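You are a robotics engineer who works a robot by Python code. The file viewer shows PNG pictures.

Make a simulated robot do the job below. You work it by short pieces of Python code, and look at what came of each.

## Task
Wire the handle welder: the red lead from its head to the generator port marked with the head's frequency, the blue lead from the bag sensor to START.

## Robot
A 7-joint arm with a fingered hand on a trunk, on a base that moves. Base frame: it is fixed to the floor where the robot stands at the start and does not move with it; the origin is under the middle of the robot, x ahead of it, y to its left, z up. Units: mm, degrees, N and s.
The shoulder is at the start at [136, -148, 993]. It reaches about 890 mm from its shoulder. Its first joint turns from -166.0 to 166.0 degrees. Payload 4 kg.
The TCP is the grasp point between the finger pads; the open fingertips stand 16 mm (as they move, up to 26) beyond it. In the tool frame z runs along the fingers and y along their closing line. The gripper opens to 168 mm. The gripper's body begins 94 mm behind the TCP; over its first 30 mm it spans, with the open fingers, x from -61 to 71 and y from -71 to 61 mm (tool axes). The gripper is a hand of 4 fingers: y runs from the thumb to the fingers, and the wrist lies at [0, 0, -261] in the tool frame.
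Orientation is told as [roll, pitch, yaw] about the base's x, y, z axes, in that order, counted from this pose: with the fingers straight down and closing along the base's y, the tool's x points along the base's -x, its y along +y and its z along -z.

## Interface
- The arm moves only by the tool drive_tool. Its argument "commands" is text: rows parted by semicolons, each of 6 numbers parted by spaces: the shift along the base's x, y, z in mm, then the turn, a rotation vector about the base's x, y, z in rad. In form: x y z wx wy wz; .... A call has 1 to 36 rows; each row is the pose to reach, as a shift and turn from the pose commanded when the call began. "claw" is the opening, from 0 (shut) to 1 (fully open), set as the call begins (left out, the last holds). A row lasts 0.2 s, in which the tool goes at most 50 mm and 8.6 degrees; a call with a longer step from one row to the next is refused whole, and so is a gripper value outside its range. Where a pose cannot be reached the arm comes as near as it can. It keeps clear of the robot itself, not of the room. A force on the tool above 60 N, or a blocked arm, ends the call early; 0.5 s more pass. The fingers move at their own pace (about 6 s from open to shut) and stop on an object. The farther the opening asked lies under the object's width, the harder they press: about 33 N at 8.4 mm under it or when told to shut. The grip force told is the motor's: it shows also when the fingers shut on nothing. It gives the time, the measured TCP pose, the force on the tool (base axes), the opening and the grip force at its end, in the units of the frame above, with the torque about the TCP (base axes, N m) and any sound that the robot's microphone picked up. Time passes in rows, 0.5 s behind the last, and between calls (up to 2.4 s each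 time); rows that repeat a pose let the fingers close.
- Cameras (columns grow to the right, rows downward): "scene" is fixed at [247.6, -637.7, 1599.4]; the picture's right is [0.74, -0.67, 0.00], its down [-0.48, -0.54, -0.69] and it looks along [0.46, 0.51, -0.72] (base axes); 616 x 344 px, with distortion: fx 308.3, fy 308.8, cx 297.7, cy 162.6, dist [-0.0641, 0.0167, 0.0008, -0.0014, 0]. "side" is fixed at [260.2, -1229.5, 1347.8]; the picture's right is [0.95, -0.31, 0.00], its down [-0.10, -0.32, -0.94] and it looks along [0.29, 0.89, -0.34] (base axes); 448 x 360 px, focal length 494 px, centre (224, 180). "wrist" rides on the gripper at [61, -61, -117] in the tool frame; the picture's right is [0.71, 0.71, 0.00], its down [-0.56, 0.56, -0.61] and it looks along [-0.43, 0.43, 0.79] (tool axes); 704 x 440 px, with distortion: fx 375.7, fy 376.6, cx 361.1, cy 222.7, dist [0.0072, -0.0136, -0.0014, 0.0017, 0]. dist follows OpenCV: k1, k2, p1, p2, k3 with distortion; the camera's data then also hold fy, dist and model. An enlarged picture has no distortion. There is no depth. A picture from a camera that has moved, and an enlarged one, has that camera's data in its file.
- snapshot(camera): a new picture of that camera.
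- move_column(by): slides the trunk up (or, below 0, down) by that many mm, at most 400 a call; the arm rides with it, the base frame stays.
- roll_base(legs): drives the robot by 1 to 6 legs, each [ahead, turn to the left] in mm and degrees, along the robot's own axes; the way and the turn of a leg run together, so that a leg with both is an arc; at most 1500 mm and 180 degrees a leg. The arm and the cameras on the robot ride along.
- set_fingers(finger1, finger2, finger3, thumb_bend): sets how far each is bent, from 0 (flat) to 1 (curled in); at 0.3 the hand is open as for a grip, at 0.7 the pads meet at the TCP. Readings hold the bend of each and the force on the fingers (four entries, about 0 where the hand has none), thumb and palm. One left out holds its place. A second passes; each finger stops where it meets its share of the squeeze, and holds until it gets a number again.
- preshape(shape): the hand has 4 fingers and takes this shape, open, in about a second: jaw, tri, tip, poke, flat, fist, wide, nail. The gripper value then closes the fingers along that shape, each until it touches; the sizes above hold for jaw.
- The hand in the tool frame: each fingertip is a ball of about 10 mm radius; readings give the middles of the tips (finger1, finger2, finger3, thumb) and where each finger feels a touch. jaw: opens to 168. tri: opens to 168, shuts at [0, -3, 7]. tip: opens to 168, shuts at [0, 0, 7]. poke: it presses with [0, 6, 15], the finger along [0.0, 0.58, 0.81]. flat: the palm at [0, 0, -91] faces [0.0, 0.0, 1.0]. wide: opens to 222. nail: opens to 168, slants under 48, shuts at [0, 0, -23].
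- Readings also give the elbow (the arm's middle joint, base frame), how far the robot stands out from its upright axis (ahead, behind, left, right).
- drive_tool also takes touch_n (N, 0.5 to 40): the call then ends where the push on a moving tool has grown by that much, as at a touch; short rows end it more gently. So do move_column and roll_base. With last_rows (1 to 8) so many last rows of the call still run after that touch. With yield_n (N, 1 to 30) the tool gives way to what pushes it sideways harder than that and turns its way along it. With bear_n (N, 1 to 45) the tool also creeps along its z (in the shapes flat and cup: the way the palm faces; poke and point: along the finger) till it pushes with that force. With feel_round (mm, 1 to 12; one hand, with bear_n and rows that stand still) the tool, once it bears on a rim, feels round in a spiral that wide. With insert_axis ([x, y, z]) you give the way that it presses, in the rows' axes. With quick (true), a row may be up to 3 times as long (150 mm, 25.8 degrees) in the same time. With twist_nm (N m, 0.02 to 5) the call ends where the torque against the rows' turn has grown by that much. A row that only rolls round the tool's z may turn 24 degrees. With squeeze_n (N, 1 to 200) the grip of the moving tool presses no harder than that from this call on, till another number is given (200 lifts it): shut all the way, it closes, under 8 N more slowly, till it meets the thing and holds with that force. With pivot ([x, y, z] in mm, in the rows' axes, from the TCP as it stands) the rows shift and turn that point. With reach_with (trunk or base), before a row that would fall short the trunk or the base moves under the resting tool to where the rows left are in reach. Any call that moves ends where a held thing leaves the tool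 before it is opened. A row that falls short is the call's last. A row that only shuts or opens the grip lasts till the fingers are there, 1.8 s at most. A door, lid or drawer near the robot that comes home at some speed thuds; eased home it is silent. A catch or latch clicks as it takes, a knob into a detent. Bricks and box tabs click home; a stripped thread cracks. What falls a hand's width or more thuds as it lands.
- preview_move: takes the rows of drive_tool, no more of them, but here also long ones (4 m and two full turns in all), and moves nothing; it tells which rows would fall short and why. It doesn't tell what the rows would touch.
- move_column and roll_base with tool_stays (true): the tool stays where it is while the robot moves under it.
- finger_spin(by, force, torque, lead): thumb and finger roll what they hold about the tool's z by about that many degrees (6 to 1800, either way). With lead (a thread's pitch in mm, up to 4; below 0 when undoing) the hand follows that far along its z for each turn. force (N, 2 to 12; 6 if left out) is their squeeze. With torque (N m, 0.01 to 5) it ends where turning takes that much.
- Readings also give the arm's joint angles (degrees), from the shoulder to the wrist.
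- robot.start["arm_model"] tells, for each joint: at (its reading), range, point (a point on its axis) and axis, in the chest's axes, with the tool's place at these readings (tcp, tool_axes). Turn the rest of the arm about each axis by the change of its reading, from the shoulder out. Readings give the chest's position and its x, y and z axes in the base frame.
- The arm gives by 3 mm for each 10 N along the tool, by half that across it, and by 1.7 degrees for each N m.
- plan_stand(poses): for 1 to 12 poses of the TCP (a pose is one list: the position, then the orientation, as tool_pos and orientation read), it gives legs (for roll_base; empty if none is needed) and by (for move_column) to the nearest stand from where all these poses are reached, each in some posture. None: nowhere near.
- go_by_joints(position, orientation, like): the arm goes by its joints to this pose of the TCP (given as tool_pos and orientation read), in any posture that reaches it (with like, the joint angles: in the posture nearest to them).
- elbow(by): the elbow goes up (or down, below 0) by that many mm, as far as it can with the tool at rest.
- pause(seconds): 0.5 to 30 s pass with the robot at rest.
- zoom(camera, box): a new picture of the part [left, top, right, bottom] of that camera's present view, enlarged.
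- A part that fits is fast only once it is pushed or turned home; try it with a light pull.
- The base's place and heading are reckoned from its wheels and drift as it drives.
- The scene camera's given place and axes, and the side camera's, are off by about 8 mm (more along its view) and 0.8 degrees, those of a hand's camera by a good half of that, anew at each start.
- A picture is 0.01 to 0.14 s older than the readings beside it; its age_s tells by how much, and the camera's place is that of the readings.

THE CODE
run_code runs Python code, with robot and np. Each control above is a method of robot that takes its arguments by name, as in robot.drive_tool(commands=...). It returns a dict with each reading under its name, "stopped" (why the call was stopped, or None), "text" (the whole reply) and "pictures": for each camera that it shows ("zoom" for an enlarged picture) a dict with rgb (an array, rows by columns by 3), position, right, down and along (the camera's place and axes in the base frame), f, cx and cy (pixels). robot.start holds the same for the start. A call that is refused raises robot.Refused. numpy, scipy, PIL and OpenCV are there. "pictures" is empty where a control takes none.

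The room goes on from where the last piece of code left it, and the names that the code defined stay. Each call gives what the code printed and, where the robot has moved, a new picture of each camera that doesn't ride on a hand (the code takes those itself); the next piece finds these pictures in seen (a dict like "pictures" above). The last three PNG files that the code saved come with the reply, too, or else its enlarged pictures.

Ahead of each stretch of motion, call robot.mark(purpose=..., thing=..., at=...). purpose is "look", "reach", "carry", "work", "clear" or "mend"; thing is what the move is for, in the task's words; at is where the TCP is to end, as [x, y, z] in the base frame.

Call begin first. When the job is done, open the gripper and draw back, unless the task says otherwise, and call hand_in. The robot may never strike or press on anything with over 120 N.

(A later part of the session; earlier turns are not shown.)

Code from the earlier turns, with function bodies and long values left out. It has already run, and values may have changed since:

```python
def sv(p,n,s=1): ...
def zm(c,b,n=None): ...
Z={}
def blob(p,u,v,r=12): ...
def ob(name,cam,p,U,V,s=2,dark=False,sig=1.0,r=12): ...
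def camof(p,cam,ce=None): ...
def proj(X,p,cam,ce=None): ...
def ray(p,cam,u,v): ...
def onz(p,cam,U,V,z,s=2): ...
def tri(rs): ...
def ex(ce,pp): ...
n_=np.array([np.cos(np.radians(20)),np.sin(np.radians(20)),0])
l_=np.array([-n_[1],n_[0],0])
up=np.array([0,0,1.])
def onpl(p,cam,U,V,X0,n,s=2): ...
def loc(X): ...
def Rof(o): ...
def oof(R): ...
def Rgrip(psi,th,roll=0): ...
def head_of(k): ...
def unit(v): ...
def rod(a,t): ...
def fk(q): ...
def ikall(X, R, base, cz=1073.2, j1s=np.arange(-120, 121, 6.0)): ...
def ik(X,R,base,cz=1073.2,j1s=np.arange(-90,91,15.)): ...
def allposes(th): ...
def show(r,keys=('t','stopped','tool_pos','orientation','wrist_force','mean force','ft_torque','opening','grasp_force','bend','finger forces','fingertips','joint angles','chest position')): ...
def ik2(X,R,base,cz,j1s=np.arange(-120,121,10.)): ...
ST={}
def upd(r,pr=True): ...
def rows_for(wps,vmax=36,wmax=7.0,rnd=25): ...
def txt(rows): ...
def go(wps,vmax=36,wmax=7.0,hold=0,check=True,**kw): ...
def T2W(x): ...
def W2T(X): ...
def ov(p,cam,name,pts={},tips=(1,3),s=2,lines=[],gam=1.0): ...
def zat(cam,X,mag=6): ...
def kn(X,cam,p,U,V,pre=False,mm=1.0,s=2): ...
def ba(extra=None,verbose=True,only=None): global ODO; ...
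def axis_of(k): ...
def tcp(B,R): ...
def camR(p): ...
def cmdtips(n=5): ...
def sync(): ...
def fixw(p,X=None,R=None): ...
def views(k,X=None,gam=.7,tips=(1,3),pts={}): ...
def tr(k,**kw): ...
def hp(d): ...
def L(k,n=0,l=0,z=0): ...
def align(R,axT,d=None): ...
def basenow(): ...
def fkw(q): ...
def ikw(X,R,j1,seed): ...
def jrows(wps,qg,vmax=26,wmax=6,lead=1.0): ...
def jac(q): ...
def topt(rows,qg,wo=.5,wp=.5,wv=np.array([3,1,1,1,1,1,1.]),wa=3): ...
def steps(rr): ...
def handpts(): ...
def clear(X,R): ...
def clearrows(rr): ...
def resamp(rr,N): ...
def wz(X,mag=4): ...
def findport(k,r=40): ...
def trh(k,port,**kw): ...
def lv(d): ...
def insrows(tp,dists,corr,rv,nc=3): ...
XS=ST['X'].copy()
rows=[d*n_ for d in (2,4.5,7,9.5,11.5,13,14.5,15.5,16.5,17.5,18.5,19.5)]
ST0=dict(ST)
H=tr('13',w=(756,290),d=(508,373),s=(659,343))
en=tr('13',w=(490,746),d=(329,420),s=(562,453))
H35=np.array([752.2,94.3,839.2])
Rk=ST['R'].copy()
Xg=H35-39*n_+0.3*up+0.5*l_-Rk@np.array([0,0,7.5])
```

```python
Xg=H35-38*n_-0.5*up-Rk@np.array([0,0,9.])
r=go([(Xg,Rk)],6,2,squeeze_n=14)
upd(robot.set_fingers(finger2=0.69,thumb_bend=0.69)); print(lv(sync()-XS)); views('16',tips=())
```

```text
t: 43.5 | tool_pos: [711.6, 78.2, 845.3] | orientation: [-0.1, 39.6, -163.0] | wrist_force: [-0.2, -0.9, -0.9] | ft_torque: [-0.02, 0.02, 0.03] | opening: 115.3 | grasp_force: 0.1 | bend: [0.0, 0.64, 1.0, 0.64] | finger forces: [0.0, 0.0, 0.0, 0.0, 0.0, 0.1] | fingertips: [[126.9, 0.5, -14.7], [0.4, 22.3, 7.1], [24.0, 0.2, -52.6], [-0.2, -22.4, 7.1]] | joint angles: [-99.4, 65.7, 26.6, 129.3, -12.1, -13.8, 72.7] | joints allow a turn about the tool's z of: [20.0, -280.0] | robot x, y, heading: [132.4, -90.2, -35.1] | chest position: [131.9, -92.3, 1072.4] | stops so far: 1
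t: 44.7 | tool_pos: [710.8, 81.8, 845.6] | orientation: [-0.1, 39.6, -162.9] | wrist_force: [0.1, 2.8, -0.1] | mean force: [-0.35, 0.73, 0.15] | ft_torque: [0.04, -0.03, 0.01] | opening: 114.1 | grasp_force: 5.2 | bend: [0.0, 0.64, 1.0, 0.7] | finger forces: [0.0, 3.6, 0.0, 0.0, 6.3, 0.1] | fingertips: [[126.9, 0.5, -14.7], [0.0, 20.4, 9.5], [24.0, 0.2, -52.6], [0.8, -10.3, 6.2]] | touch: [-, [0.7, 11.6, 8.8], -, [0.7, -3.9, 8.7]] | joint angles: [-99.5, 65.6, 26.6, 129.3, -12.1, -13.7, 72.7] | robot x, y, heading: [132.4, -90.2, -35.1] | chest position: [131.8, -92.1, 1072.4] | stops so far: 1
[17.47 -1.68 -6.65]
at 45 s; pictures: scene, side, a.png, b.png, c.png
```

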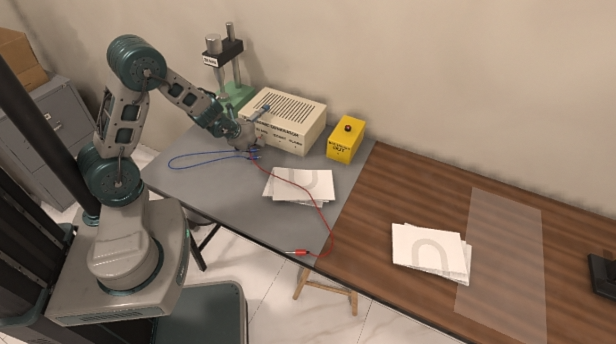

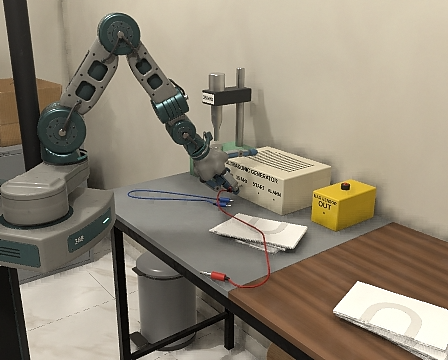

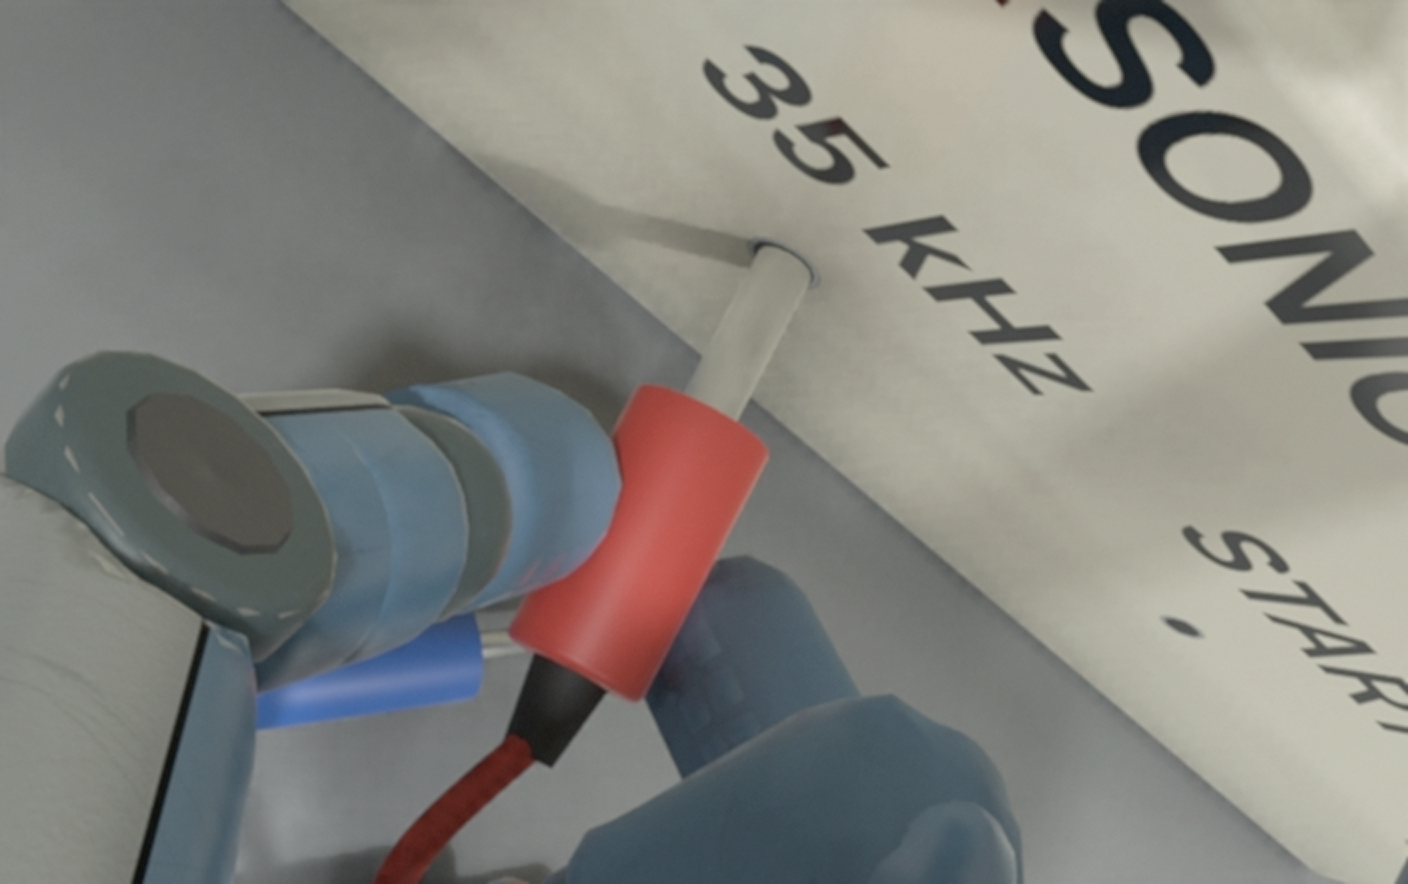

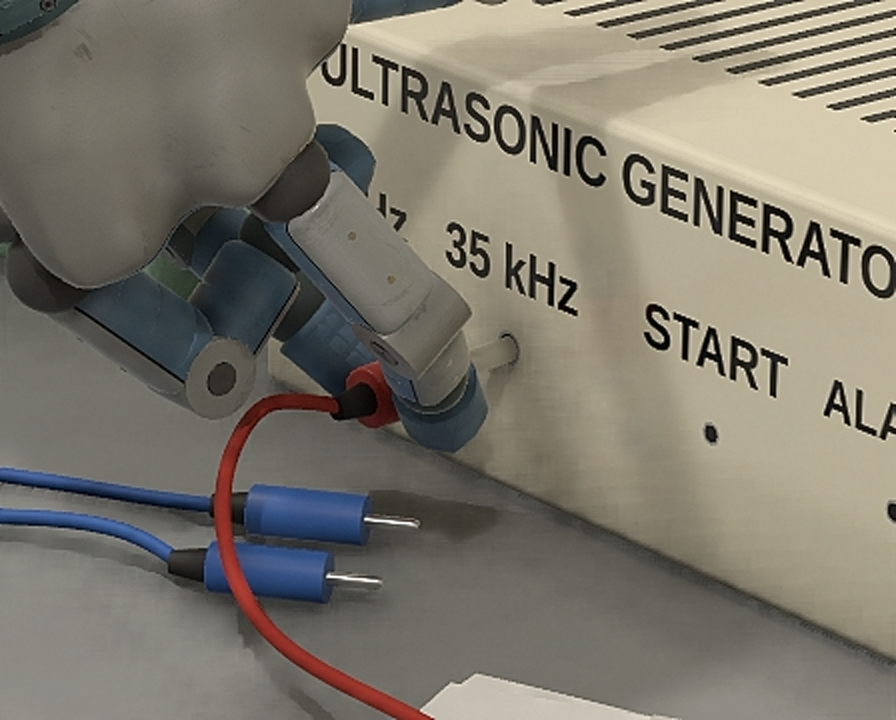

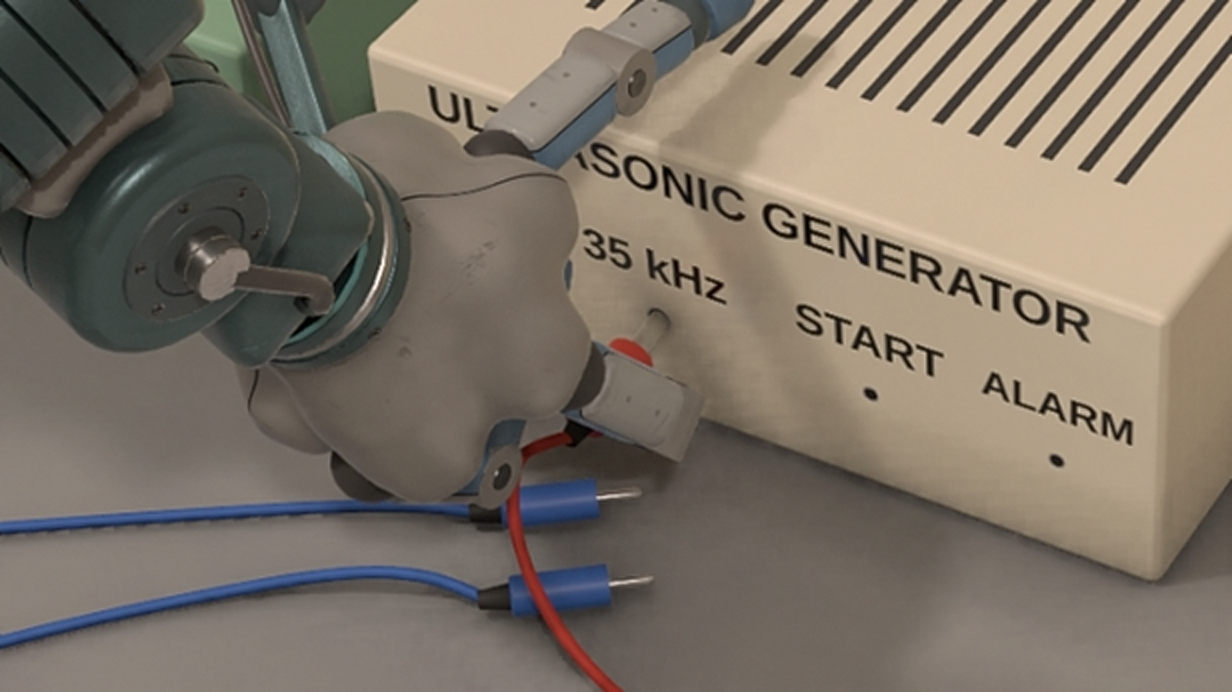

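```python
robot.mark(purpose='work',thing='red lead plug into the 35 kHz port',at=[float(x) for x in ST['X']+18*n_+3*l_])
upd(robot.drive_tool(commands=txt([1.7*l_,3.3*l_,3.3*l_,3.3*l_,3.3*l_]))); print(lv(sync()-XS),lv(np.array(ST['r']['mean force']))); views('17',tips=())
```

```text
t: 45.8 | tool_pos: [709.7, 82.4, 844.8] | orientation: [0.0, 39.6, -163.0] | wrist_force: [0.6, 1.3, 1.3] | mean force: [0.17, 0.45, 0.47] | ft_torque: [-0.01, 0.01, -0.04] | opening: 113.7 | grasp_force: 5.7 | bend: [0.0, 0.63, 1.0, 0.69] | finger forces: [0.0, 5.0, 0.1, 0.1, 5.6, 0.0] | fingertips: [[126.9, 0.5, -14.7], [0.1, 20.5, 12.1], [24.0, 0.2, -52.6], [-0.2, -8.9, 5.8]] | touch: [-, [0.4, 14.0, 9.2], -, [-0.2, -2.0, 7.8]] | joint angles: [-99.8, 65.4, 26.5, 129.3, -11.6, -13.9, 73.3] | joints allow a turn about the tool's z of: [0.0, -280.0] | robot x, y, heading: [132.4, -90.2, -35.1] | chest position: [131.9, -92.3, 1072.4] | stops so far: 1
[17.36  1.31 -6.09] [0.31 0.36 0.47]
at 46 s; pictures: scene, side, a.png, b.png, c.png
```

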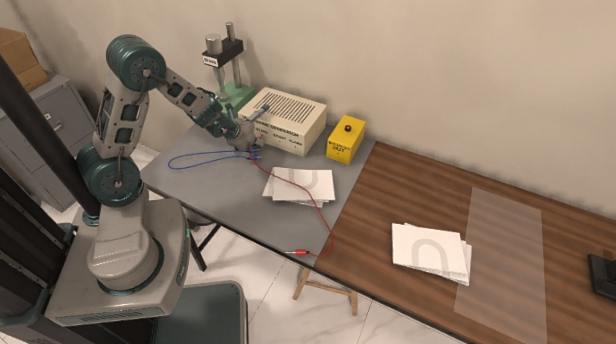

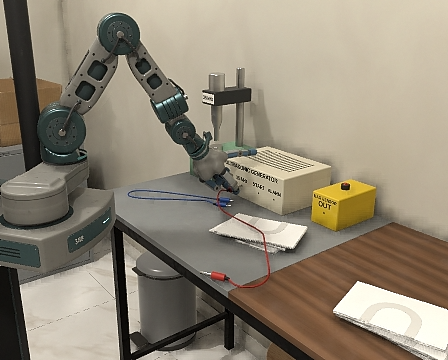

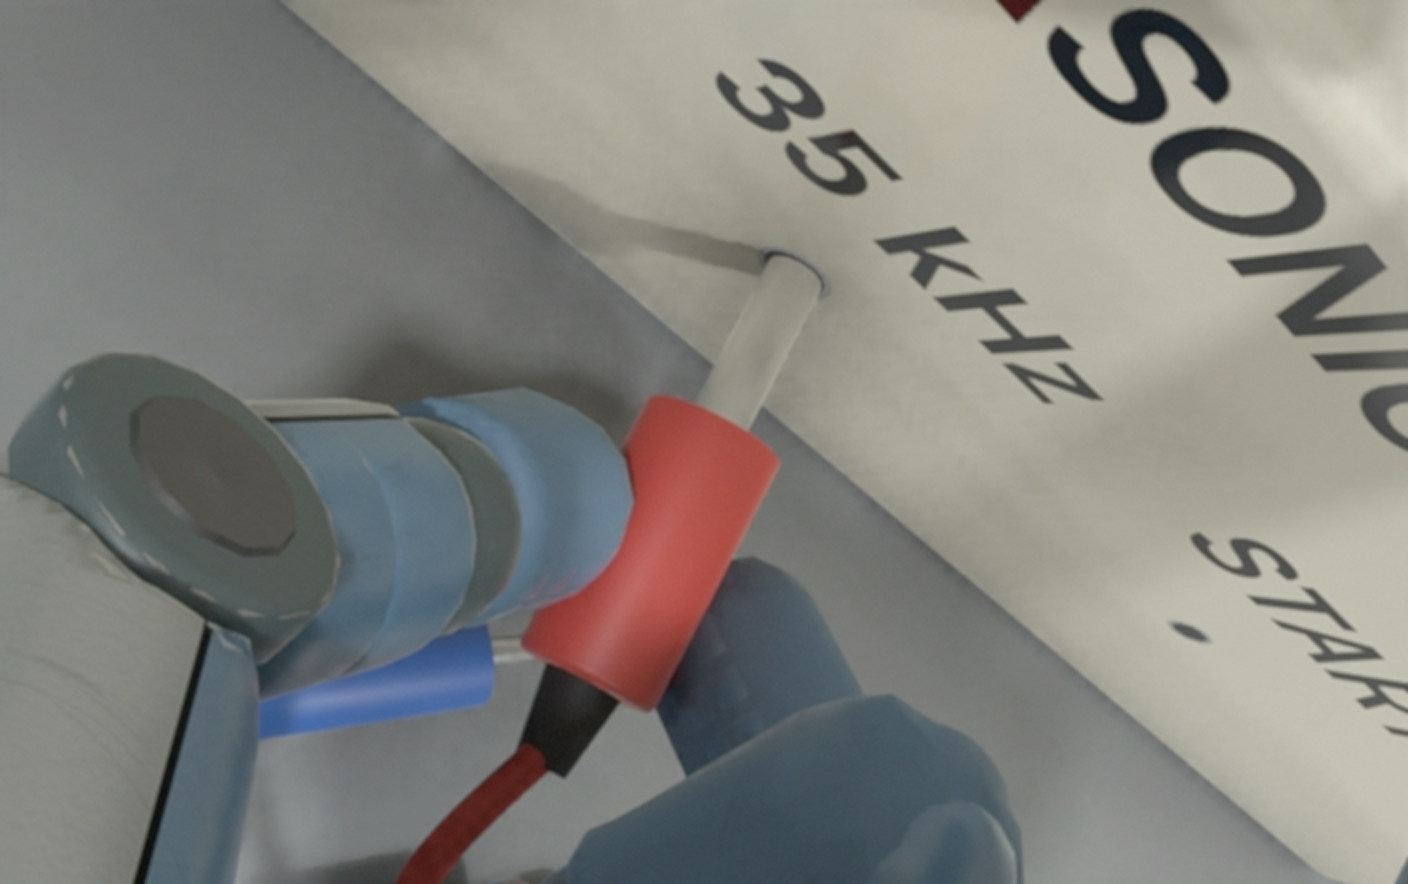

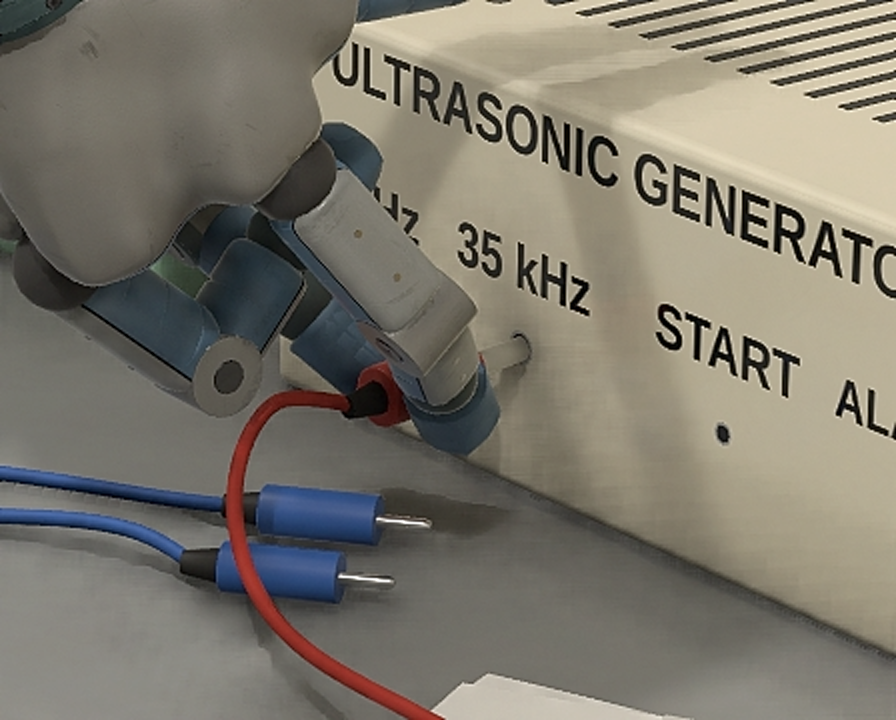

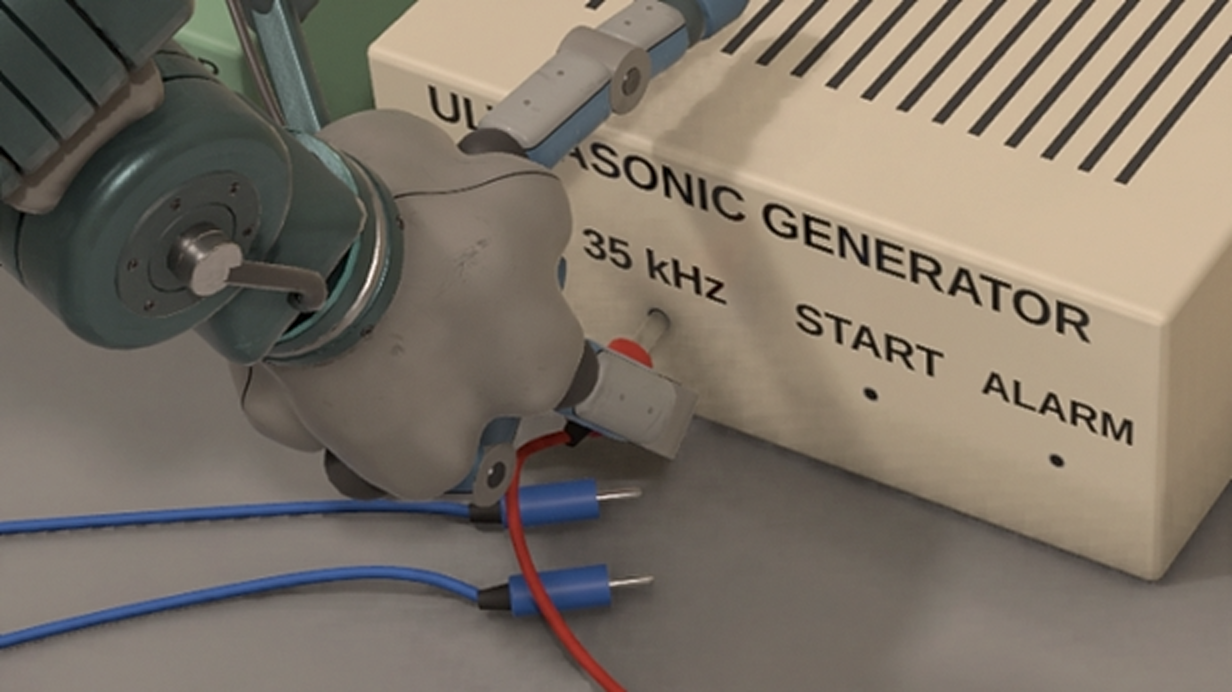

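```python
def push(ds,corr=np.zeros(3),hold=2,**kw):
    rows=[d*n_+corr*min(1,(i+1)/2) for i,d in enumerate(ds)]; rows+=[rows[-1]]*hold
    r=upd(robot.drive_tool(commands=txt(rows),**kw)); print('pos',lv(sync()-XS),'F',lv(np.array(r['wrist_force'])),lv(np.array(r.get('mean force',[0,0,0])))); return r
push([1,2.2,3.5,4.8,6,7],0.6*l_,touch_n=9); views('18',tips=())
```

```text
t: 48.0 | tool_pos: [717.8, 85.1, 844.5] | orientation: [0.0, 39.6, -163.1] | wrist_force: [-0.2, -2.0, 0.1] | mean force: [-0.75, -1.8, -0.25] | ft_torque: [-0.02, -0.01, -0.02] | opening: 114.6 | grasp_force: 3.6 | bend: [0.0, 0.66, 1.0, 0.69] | finger forces: [0.0, 3.6, 0.1, 0.1, 1.6, 0.0] | fingertips: [[126.8, 0.0, -15.6], [0.0, 16.7, 9.6], [24.0, 0.2, -52.6], [-0.3, -15.1, 8.6]] | touch: [-, [0.1, 8.6, 8.3], -, [0.3, -7.5, 8.3]] | joint angles: [-99.6, 64.4, 27.4, 127.8, -11.1, -13.3, 74.1] | joints allow a turn about the tool's z of: [10.0, -280.0] | robot x, y, heading: [132.5, -90.2, -35.1] | chest position: [132.0, -92.5, 1072.4] | stops so far: 1 | stopped in row 8: the held thing left the tool; the commanded pose is now the measured one
pos [24.82  0.74 -6.61] F [-0.87 -1.81  0.1 ] [-1.32 -1.43 -0.25]
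at 48 s; pictures: scene, side, a.png, b.png, c.png
```

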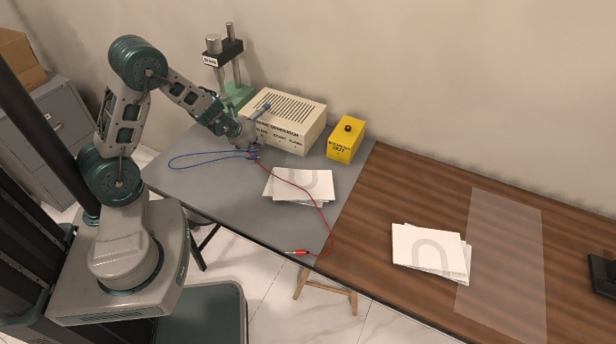

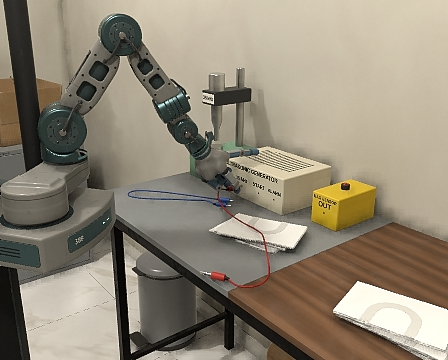

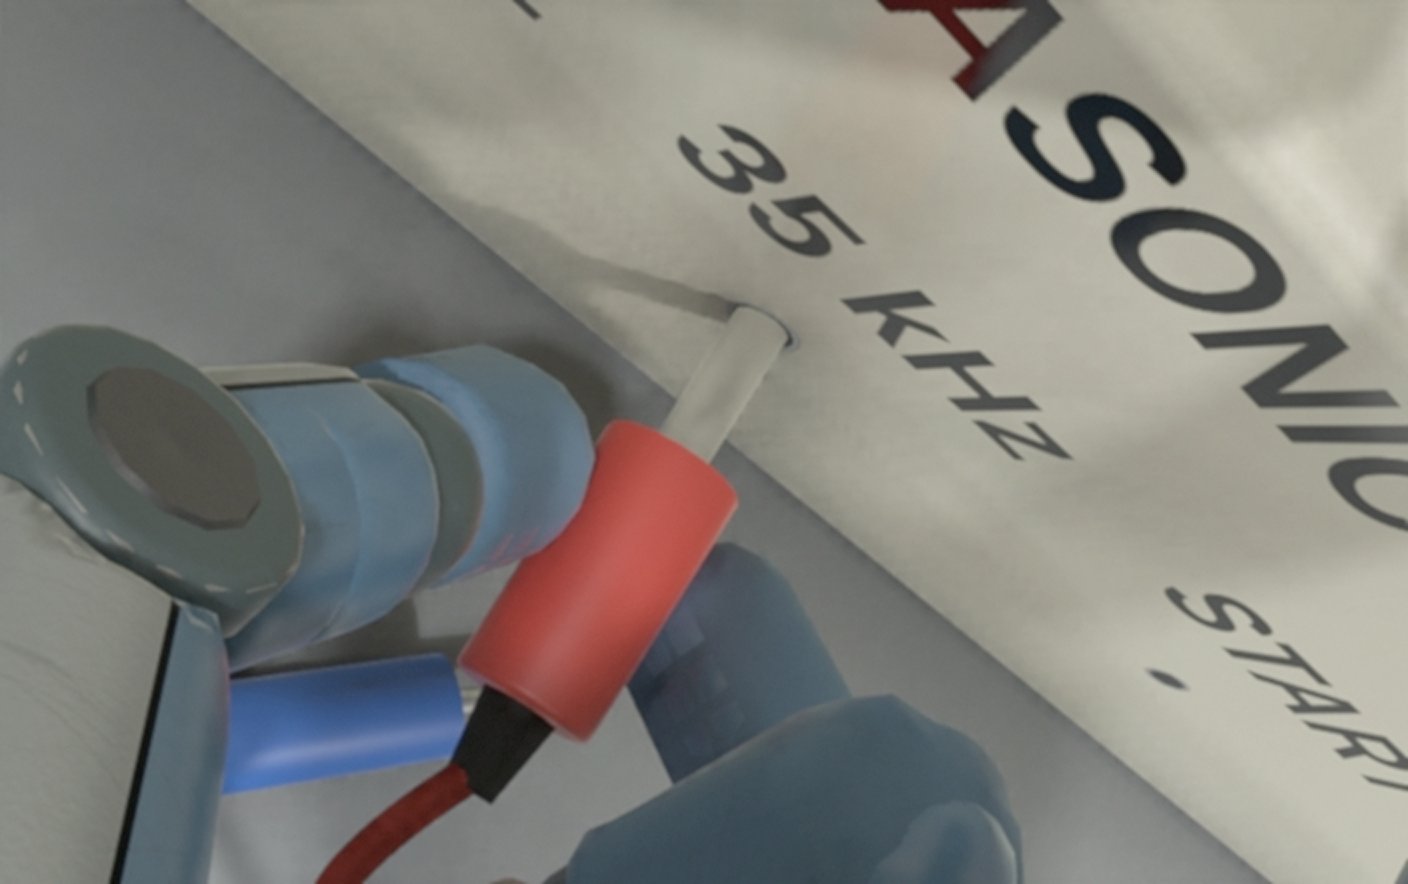

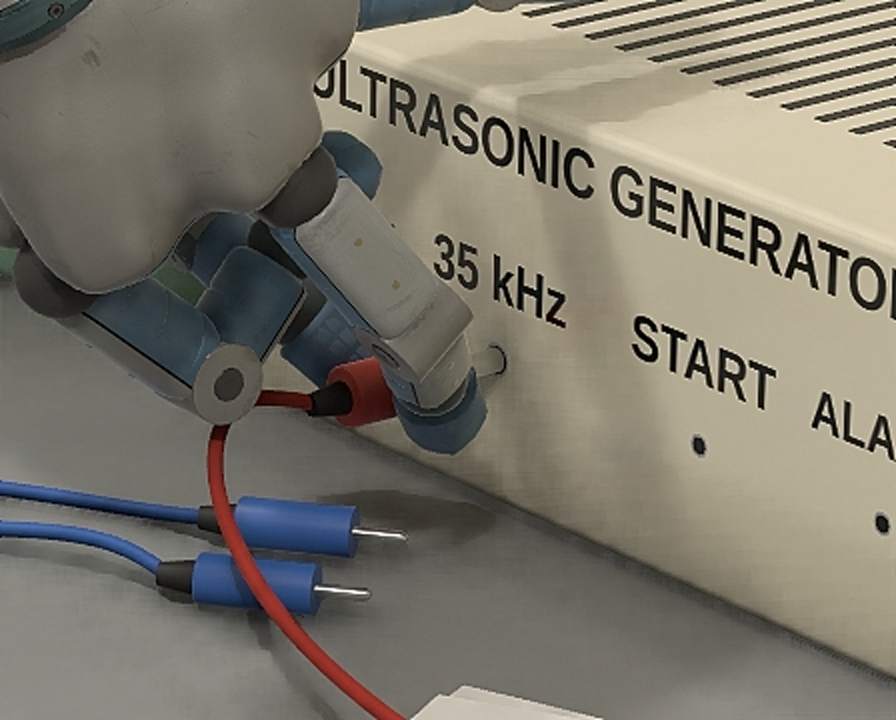

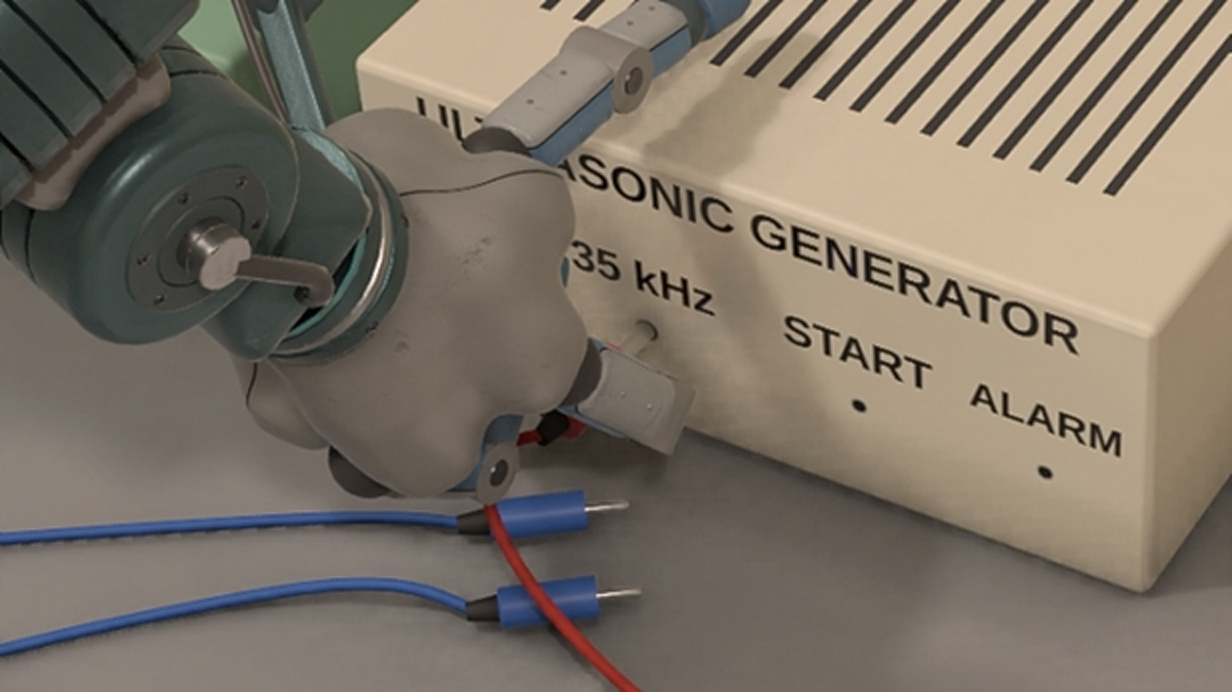

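```python
Xb=XS+(-3.5)*n_-2*l_-7.2*up
robot.mark(purpose='reach',thing='rear of the red lead plug',at=[float(x) for x in Xb])
upd(robot.set_fingers(finger2=0.645,thumb_bend=0.645)); sync()
r=go([(Xb,Rk)],10,2,squeeze_n=200); print(lv(sync()-XS)); views('19')
```

```text
t: 49.3 | tool_pos: [717.8, 85.6, 844.4] | orientation: [-0.1, 39.6, -163.0] | wrist_force: [0.6, -0.4, 0.1] | mean force: [-0.08, -0.53, -0.12] | ft_torque: [-0.02, 0.04, 0.02] | opening: 115.8 | grasp_force: 0.0 | bend: [0.0, 0.63, 1.0, 0.64] | finger forces: [0.0, 0.0, 0.0, 0.0, 0.1, 0.0] | fingertips: [[126.8, 0.0, -15.6], [-0.2, 22.8, 7.3], [24.0, 0.2, -52.6], [-0.5, -22.7, 7.0]] | joint angles: [-99.5, 64.4, 27.4, 127.8, -11.2, -13.3, 74.0] | robot x, y, heading: [132.4, -90.2, -35.1] | chest position: [131.9, -92.3, 1072.4] | stops so far: 1
t: 50.6 | tool_pos: [690.8, 72.5, 844.3] | orientation: [0.0, 39.7, -163.0] | wrist_force: [0.1, 0.3, -0.3] | ft_torque: [0.02, 0.04, 0.0] | opening: 115.8 | grasp_force: 0.0 | bend: [0.0, 0.64, 1.0, 0.64] | finger forces: [0.0, 0.0, 0.0, 0.1, 0.0, 0.0] | fingertips: [[126.8, 0.0, -15.6], [0.3, 21.7, 6.7], [24.0, 0.2, -52.6], [-0.2, -22.6, 6.3]] | joint angles: [-99.5, 67.6, 24.3, 134.3, -13.4, -16.0, 70.3] | joints allow a turn about the tool's z of: [20.0, -250.0] | robot x, y, heading: [132.4, -90.2, -35.1] | chest position: [131.8, -92.3, 1072.4] | stops so far: 1
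[-3.59 -2.11 -7.46]
at 51 s; pictures: scene, side, a.png, b.png, c.png
```

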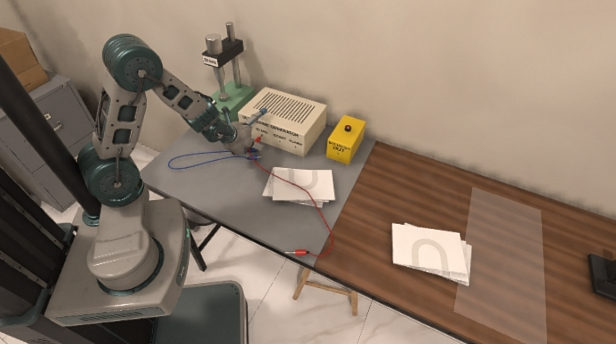

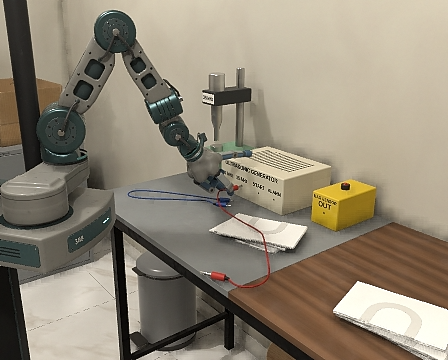

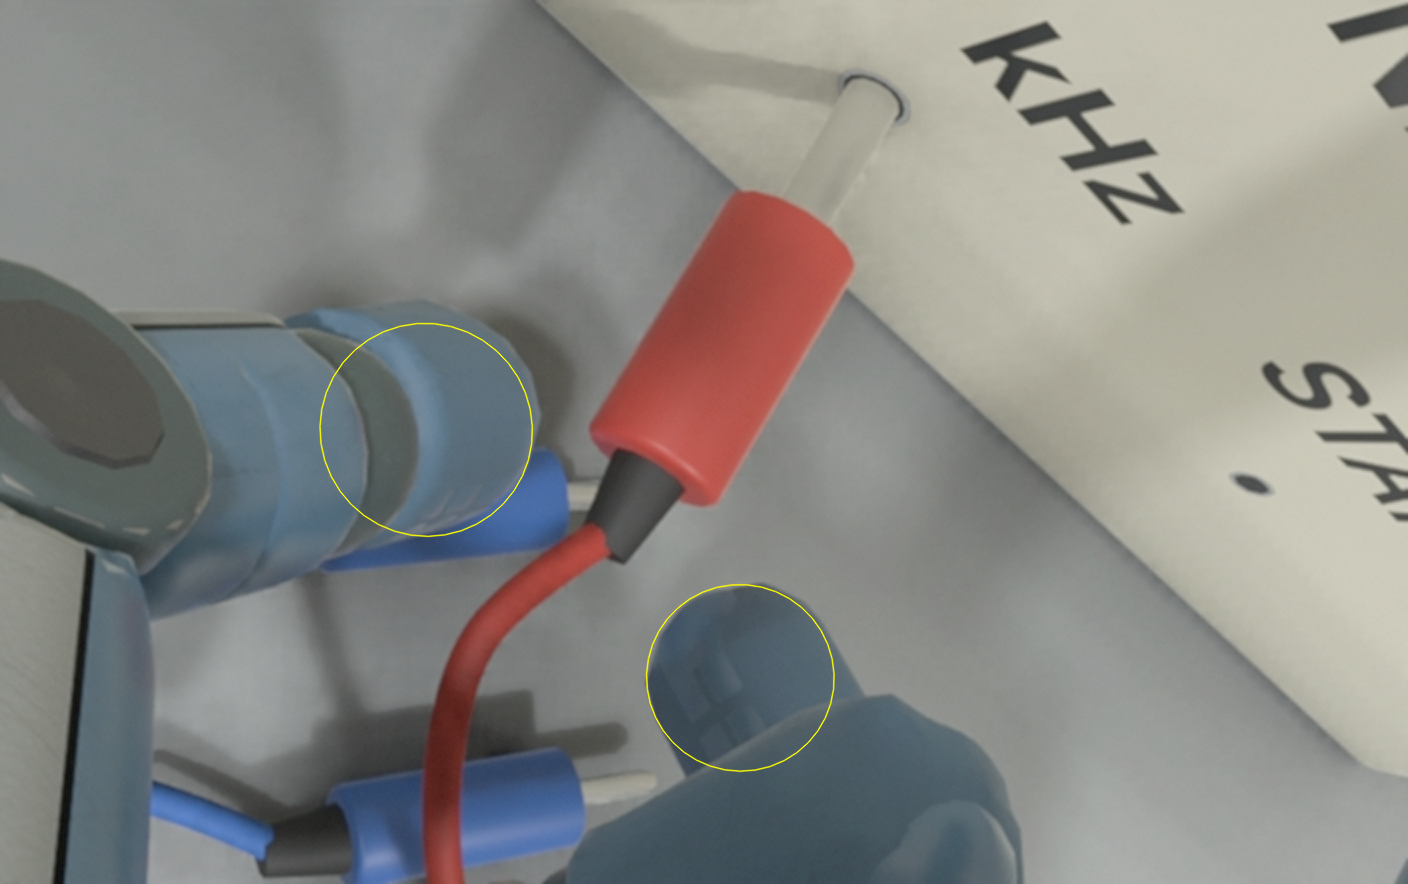

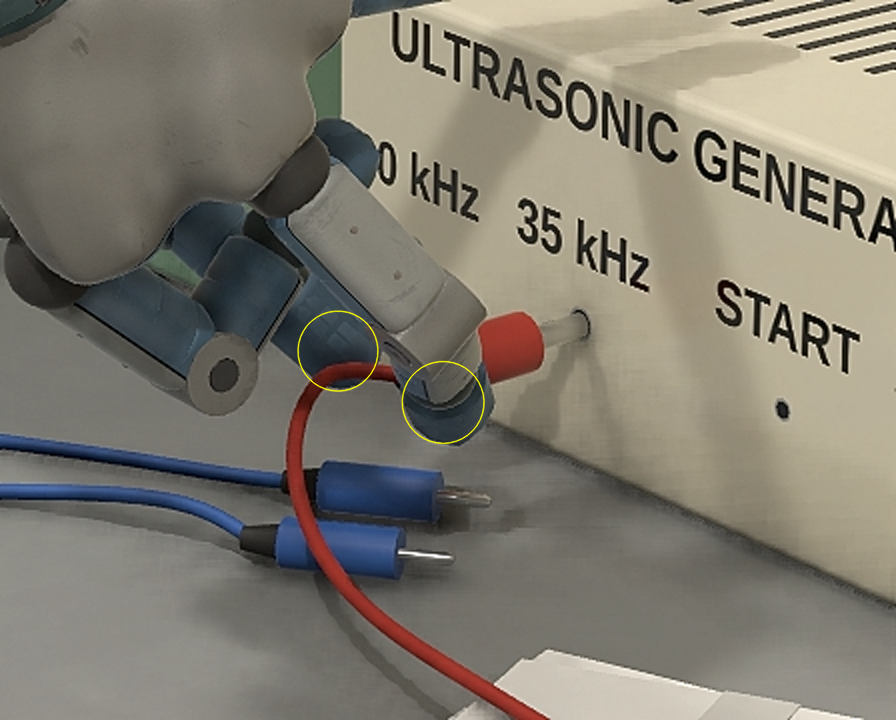

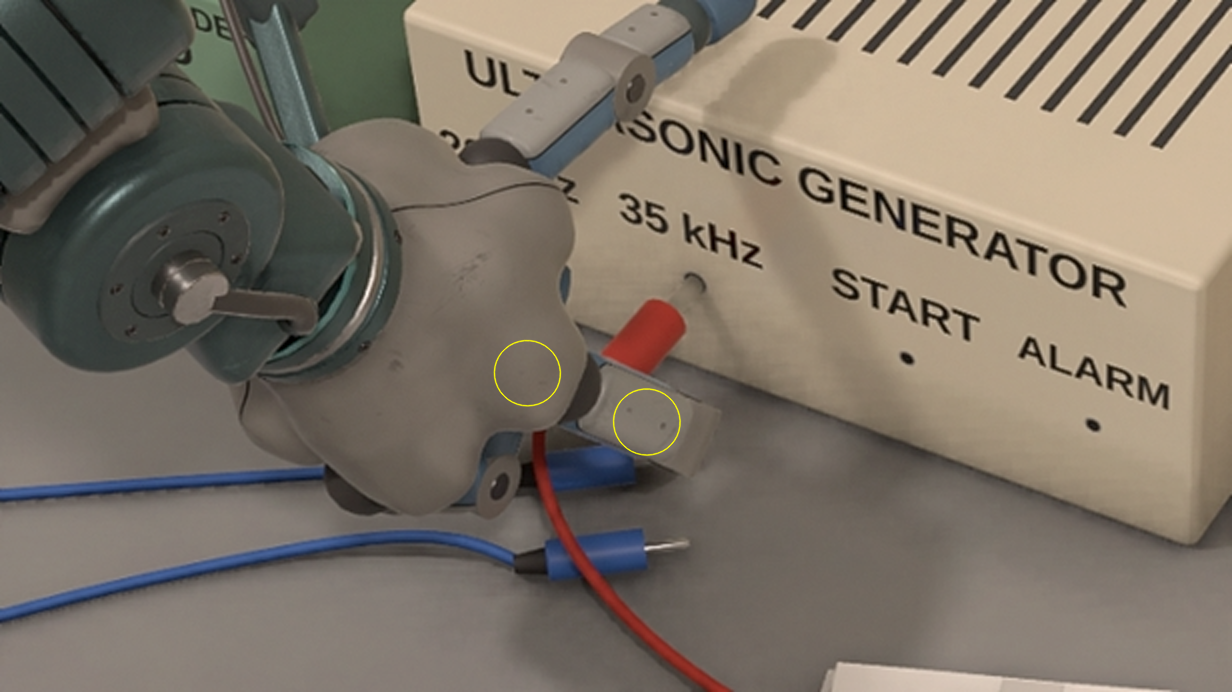

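```python
robot.mark(purpose='work',thing='red lead plug home in the 35 kHz port',at=[float(x) for x in Xb+22*n_])
upd(robot.set_fingers(finger2=0.685,thumb_bend=0.685)); sync()
push([1,2.5,4,5.5,7,8.5,10],touch_n=18); views('20',tips=())
```

```text
t: 51.4 | tool_pos: [691.1, 72.6, 844.1] | orientation: [-0.1, 39.6, -163.0] | wrist_force: [-1.2, -0.2, -0.5] | mean force: [0.2, -0.19, -0.14] | ft_torque: [-0.03, 0.0, -0.01] | opening: 114.0 | grasp_force: 0.1 | bend: [0.0, 0.68, 1.0, 0.68] | finger forces: [0.0, 0.0, 0.1, 0.0, 0.0, 0.1] | fingertips: [[126.8, 0.0, -15.6], [-0.3, 13.9, 6.1], [24.0, 0.2, -52.6], [0.0, -14.0, 7.0]] | joint angles: [-99.5, 67.6, 24.3, 134.2, -13.4, -15.9, 70.4] | robot x, y, heading: [132.4, -90.2, -35.1] | chest position: [131.9, -92.3, 1072.4] | stops so far: 1
t: 53.4 | tool_pos: [697.5, 74.3, 845.1] | orientation: [-0.2, 39.5, -163.0] | wrist_force: [-4.0, -1.5, 0.2] | mean force: [-3.28, -1.75, 0.01] | ft_torque: [0.01, 0.0, -0.01] | opening: 114.1 | grasp_force: 2.1 | bend: [0.0, 0.68, 1.0, 0.67] | finger forces: [0.0, 2.7, 0.0, 0.0, 1.6, 0.0] | fingertips: [[126.8, 0.0, -15.6], [-0.6, 14.2, 5.8], [24.0, 0.2, -52.6], [0.4, -14.6, 6.5]] | touch: [-, [4.7, 8.6, 9.5], -, [3.0, -7.3, 10.2]] | joint angles: [-99.2, 66.4, 25.3, 132.5, -12.7, -15.2, 71.5] | joints allow a turn about the tool's z of: [20.0, -280.0] | robot x, y, heading: [132.4, -90.2, -35.1] | chest position: [131.1, -93.3, 1072.7] | stops so far: 1
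pos [ 6.08 -1.98 -7.12] F [-4.27 -0.04  0.2 ] [-3.68 -0.52  0.01]
at 53 s; pictures: scene, side, a.png, b.png, c.png
```

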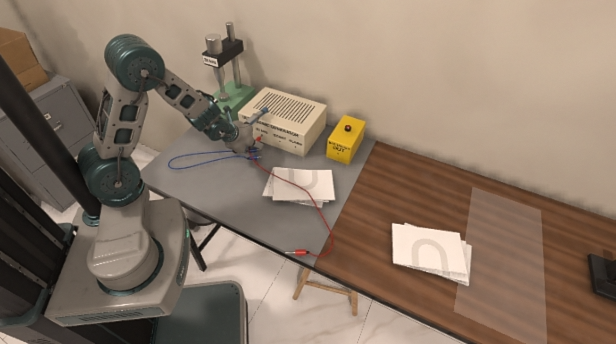

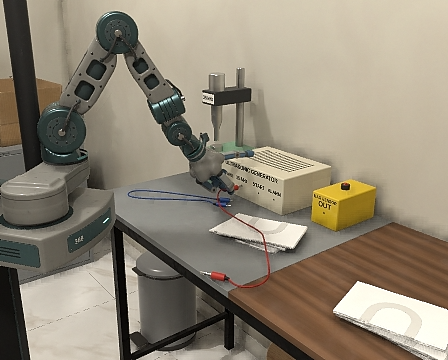

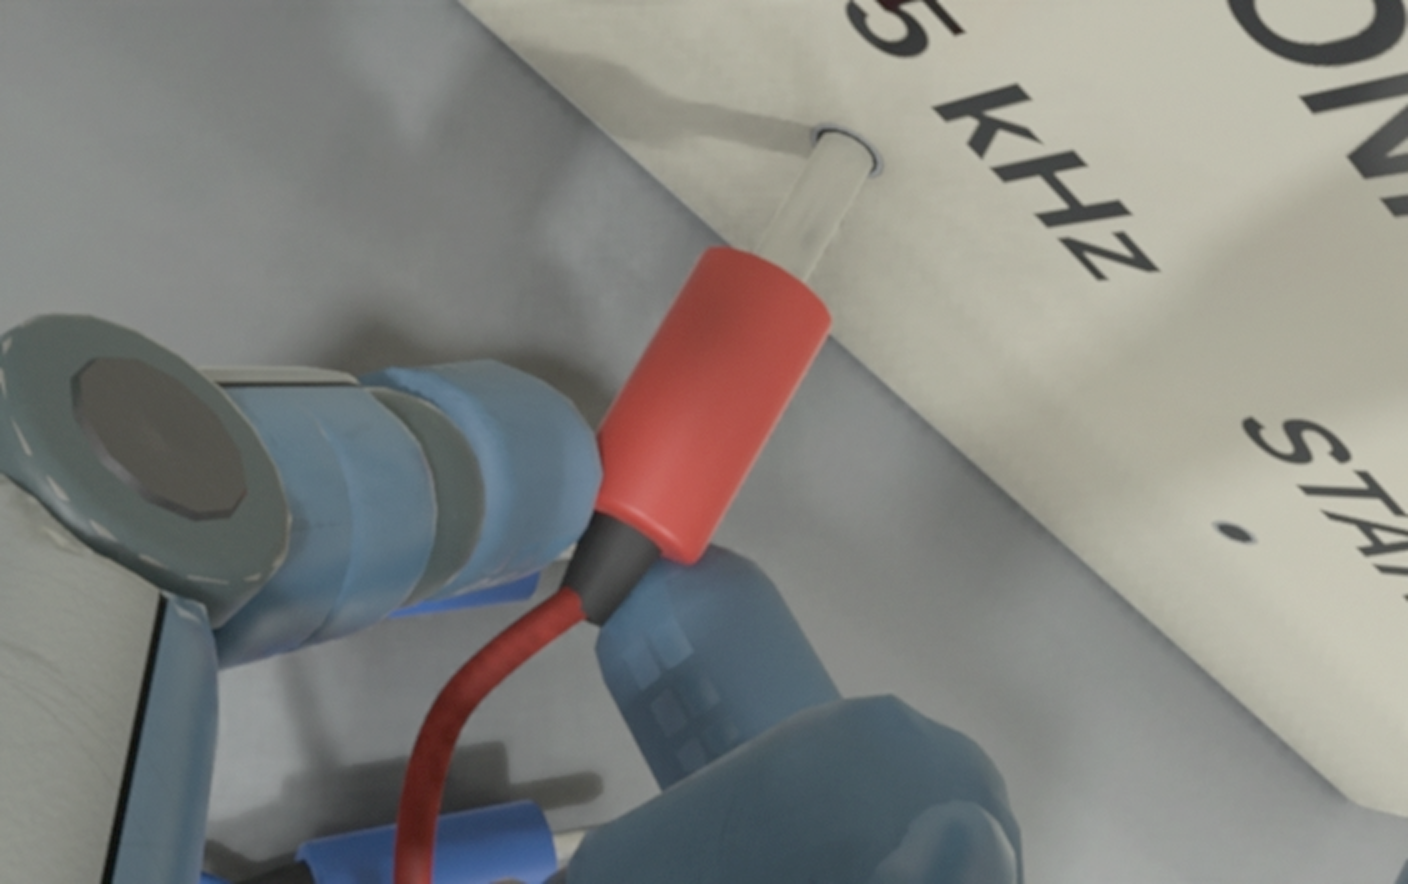

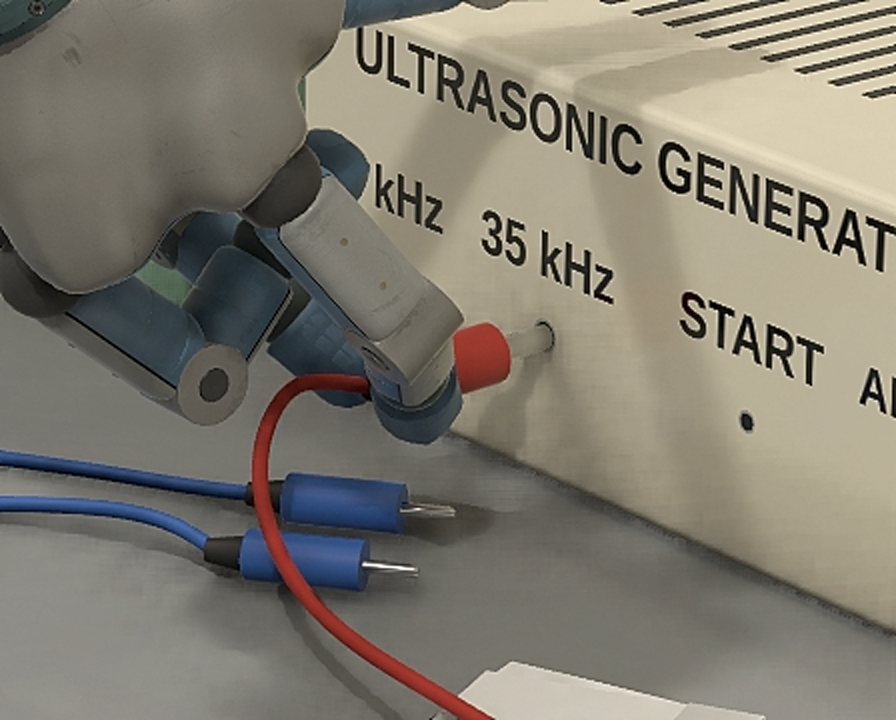

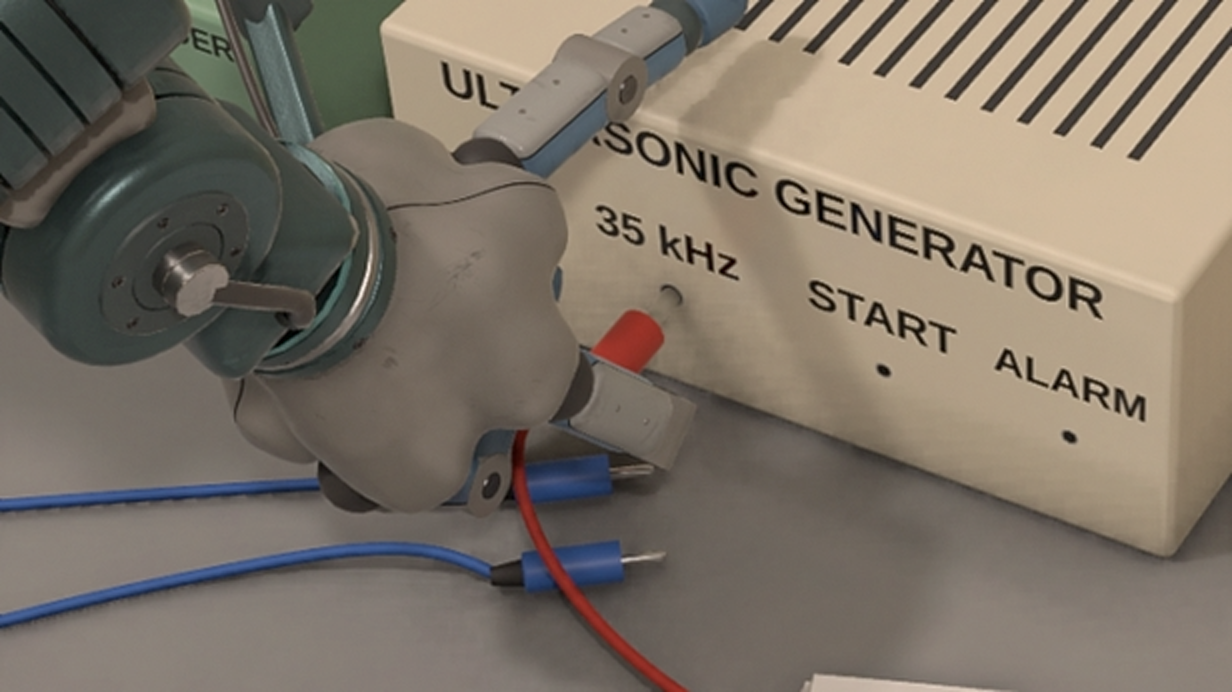

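```python
push([1.5,3,4.5,6,7.5,9],touch_n=18); views('21',tips=())
```

```text
t: 55.5 | tool_pos: [708.0, 78.8, 845.1] | orientation: [0.0, 39.6, -163.0] | wrist_force: [-2.3, -0.1, -0.7] | mean force: [-4.26, -0.92, 0.51] | ft_torque: [-0.01, 0.0, 0.01] | opening: 114.6 | grasp_force: 3.8 | bend: [0.0, 0.66, 1.0, 0.69] | finger forces: [0.0, 3.7, 0.0, 0.0, 3.9, 0.0] | fingertips: [[126.8, 0.0, -15.6], [-1.0, 16.1, 8.7], [24.0, 0.2, -52.6], [0.0, -13.9, 8.0]] | touch: [-, [0.7, 8.9, 9.1], -, [-0.2, -7.6, 8.6]] | joint angles: [-99.0, 65.1, 26.1, 130.4, -12.0, -14.4, 72.6] | joints allow a turn about the tool's z of: [20.0, -280.0] | robot x, y, heading: [132.4, -90.2, -35.1] | chest position: [131.2, -93.1, 1072.7] | stops so far: 1
pos [15.53 -1.92 -7.08] F [-2.2   0.69 -0.7 ] [-4.32  0.59  0.51]
at 56 s; pictures: scene, side, a.png, b.png, c.png
```

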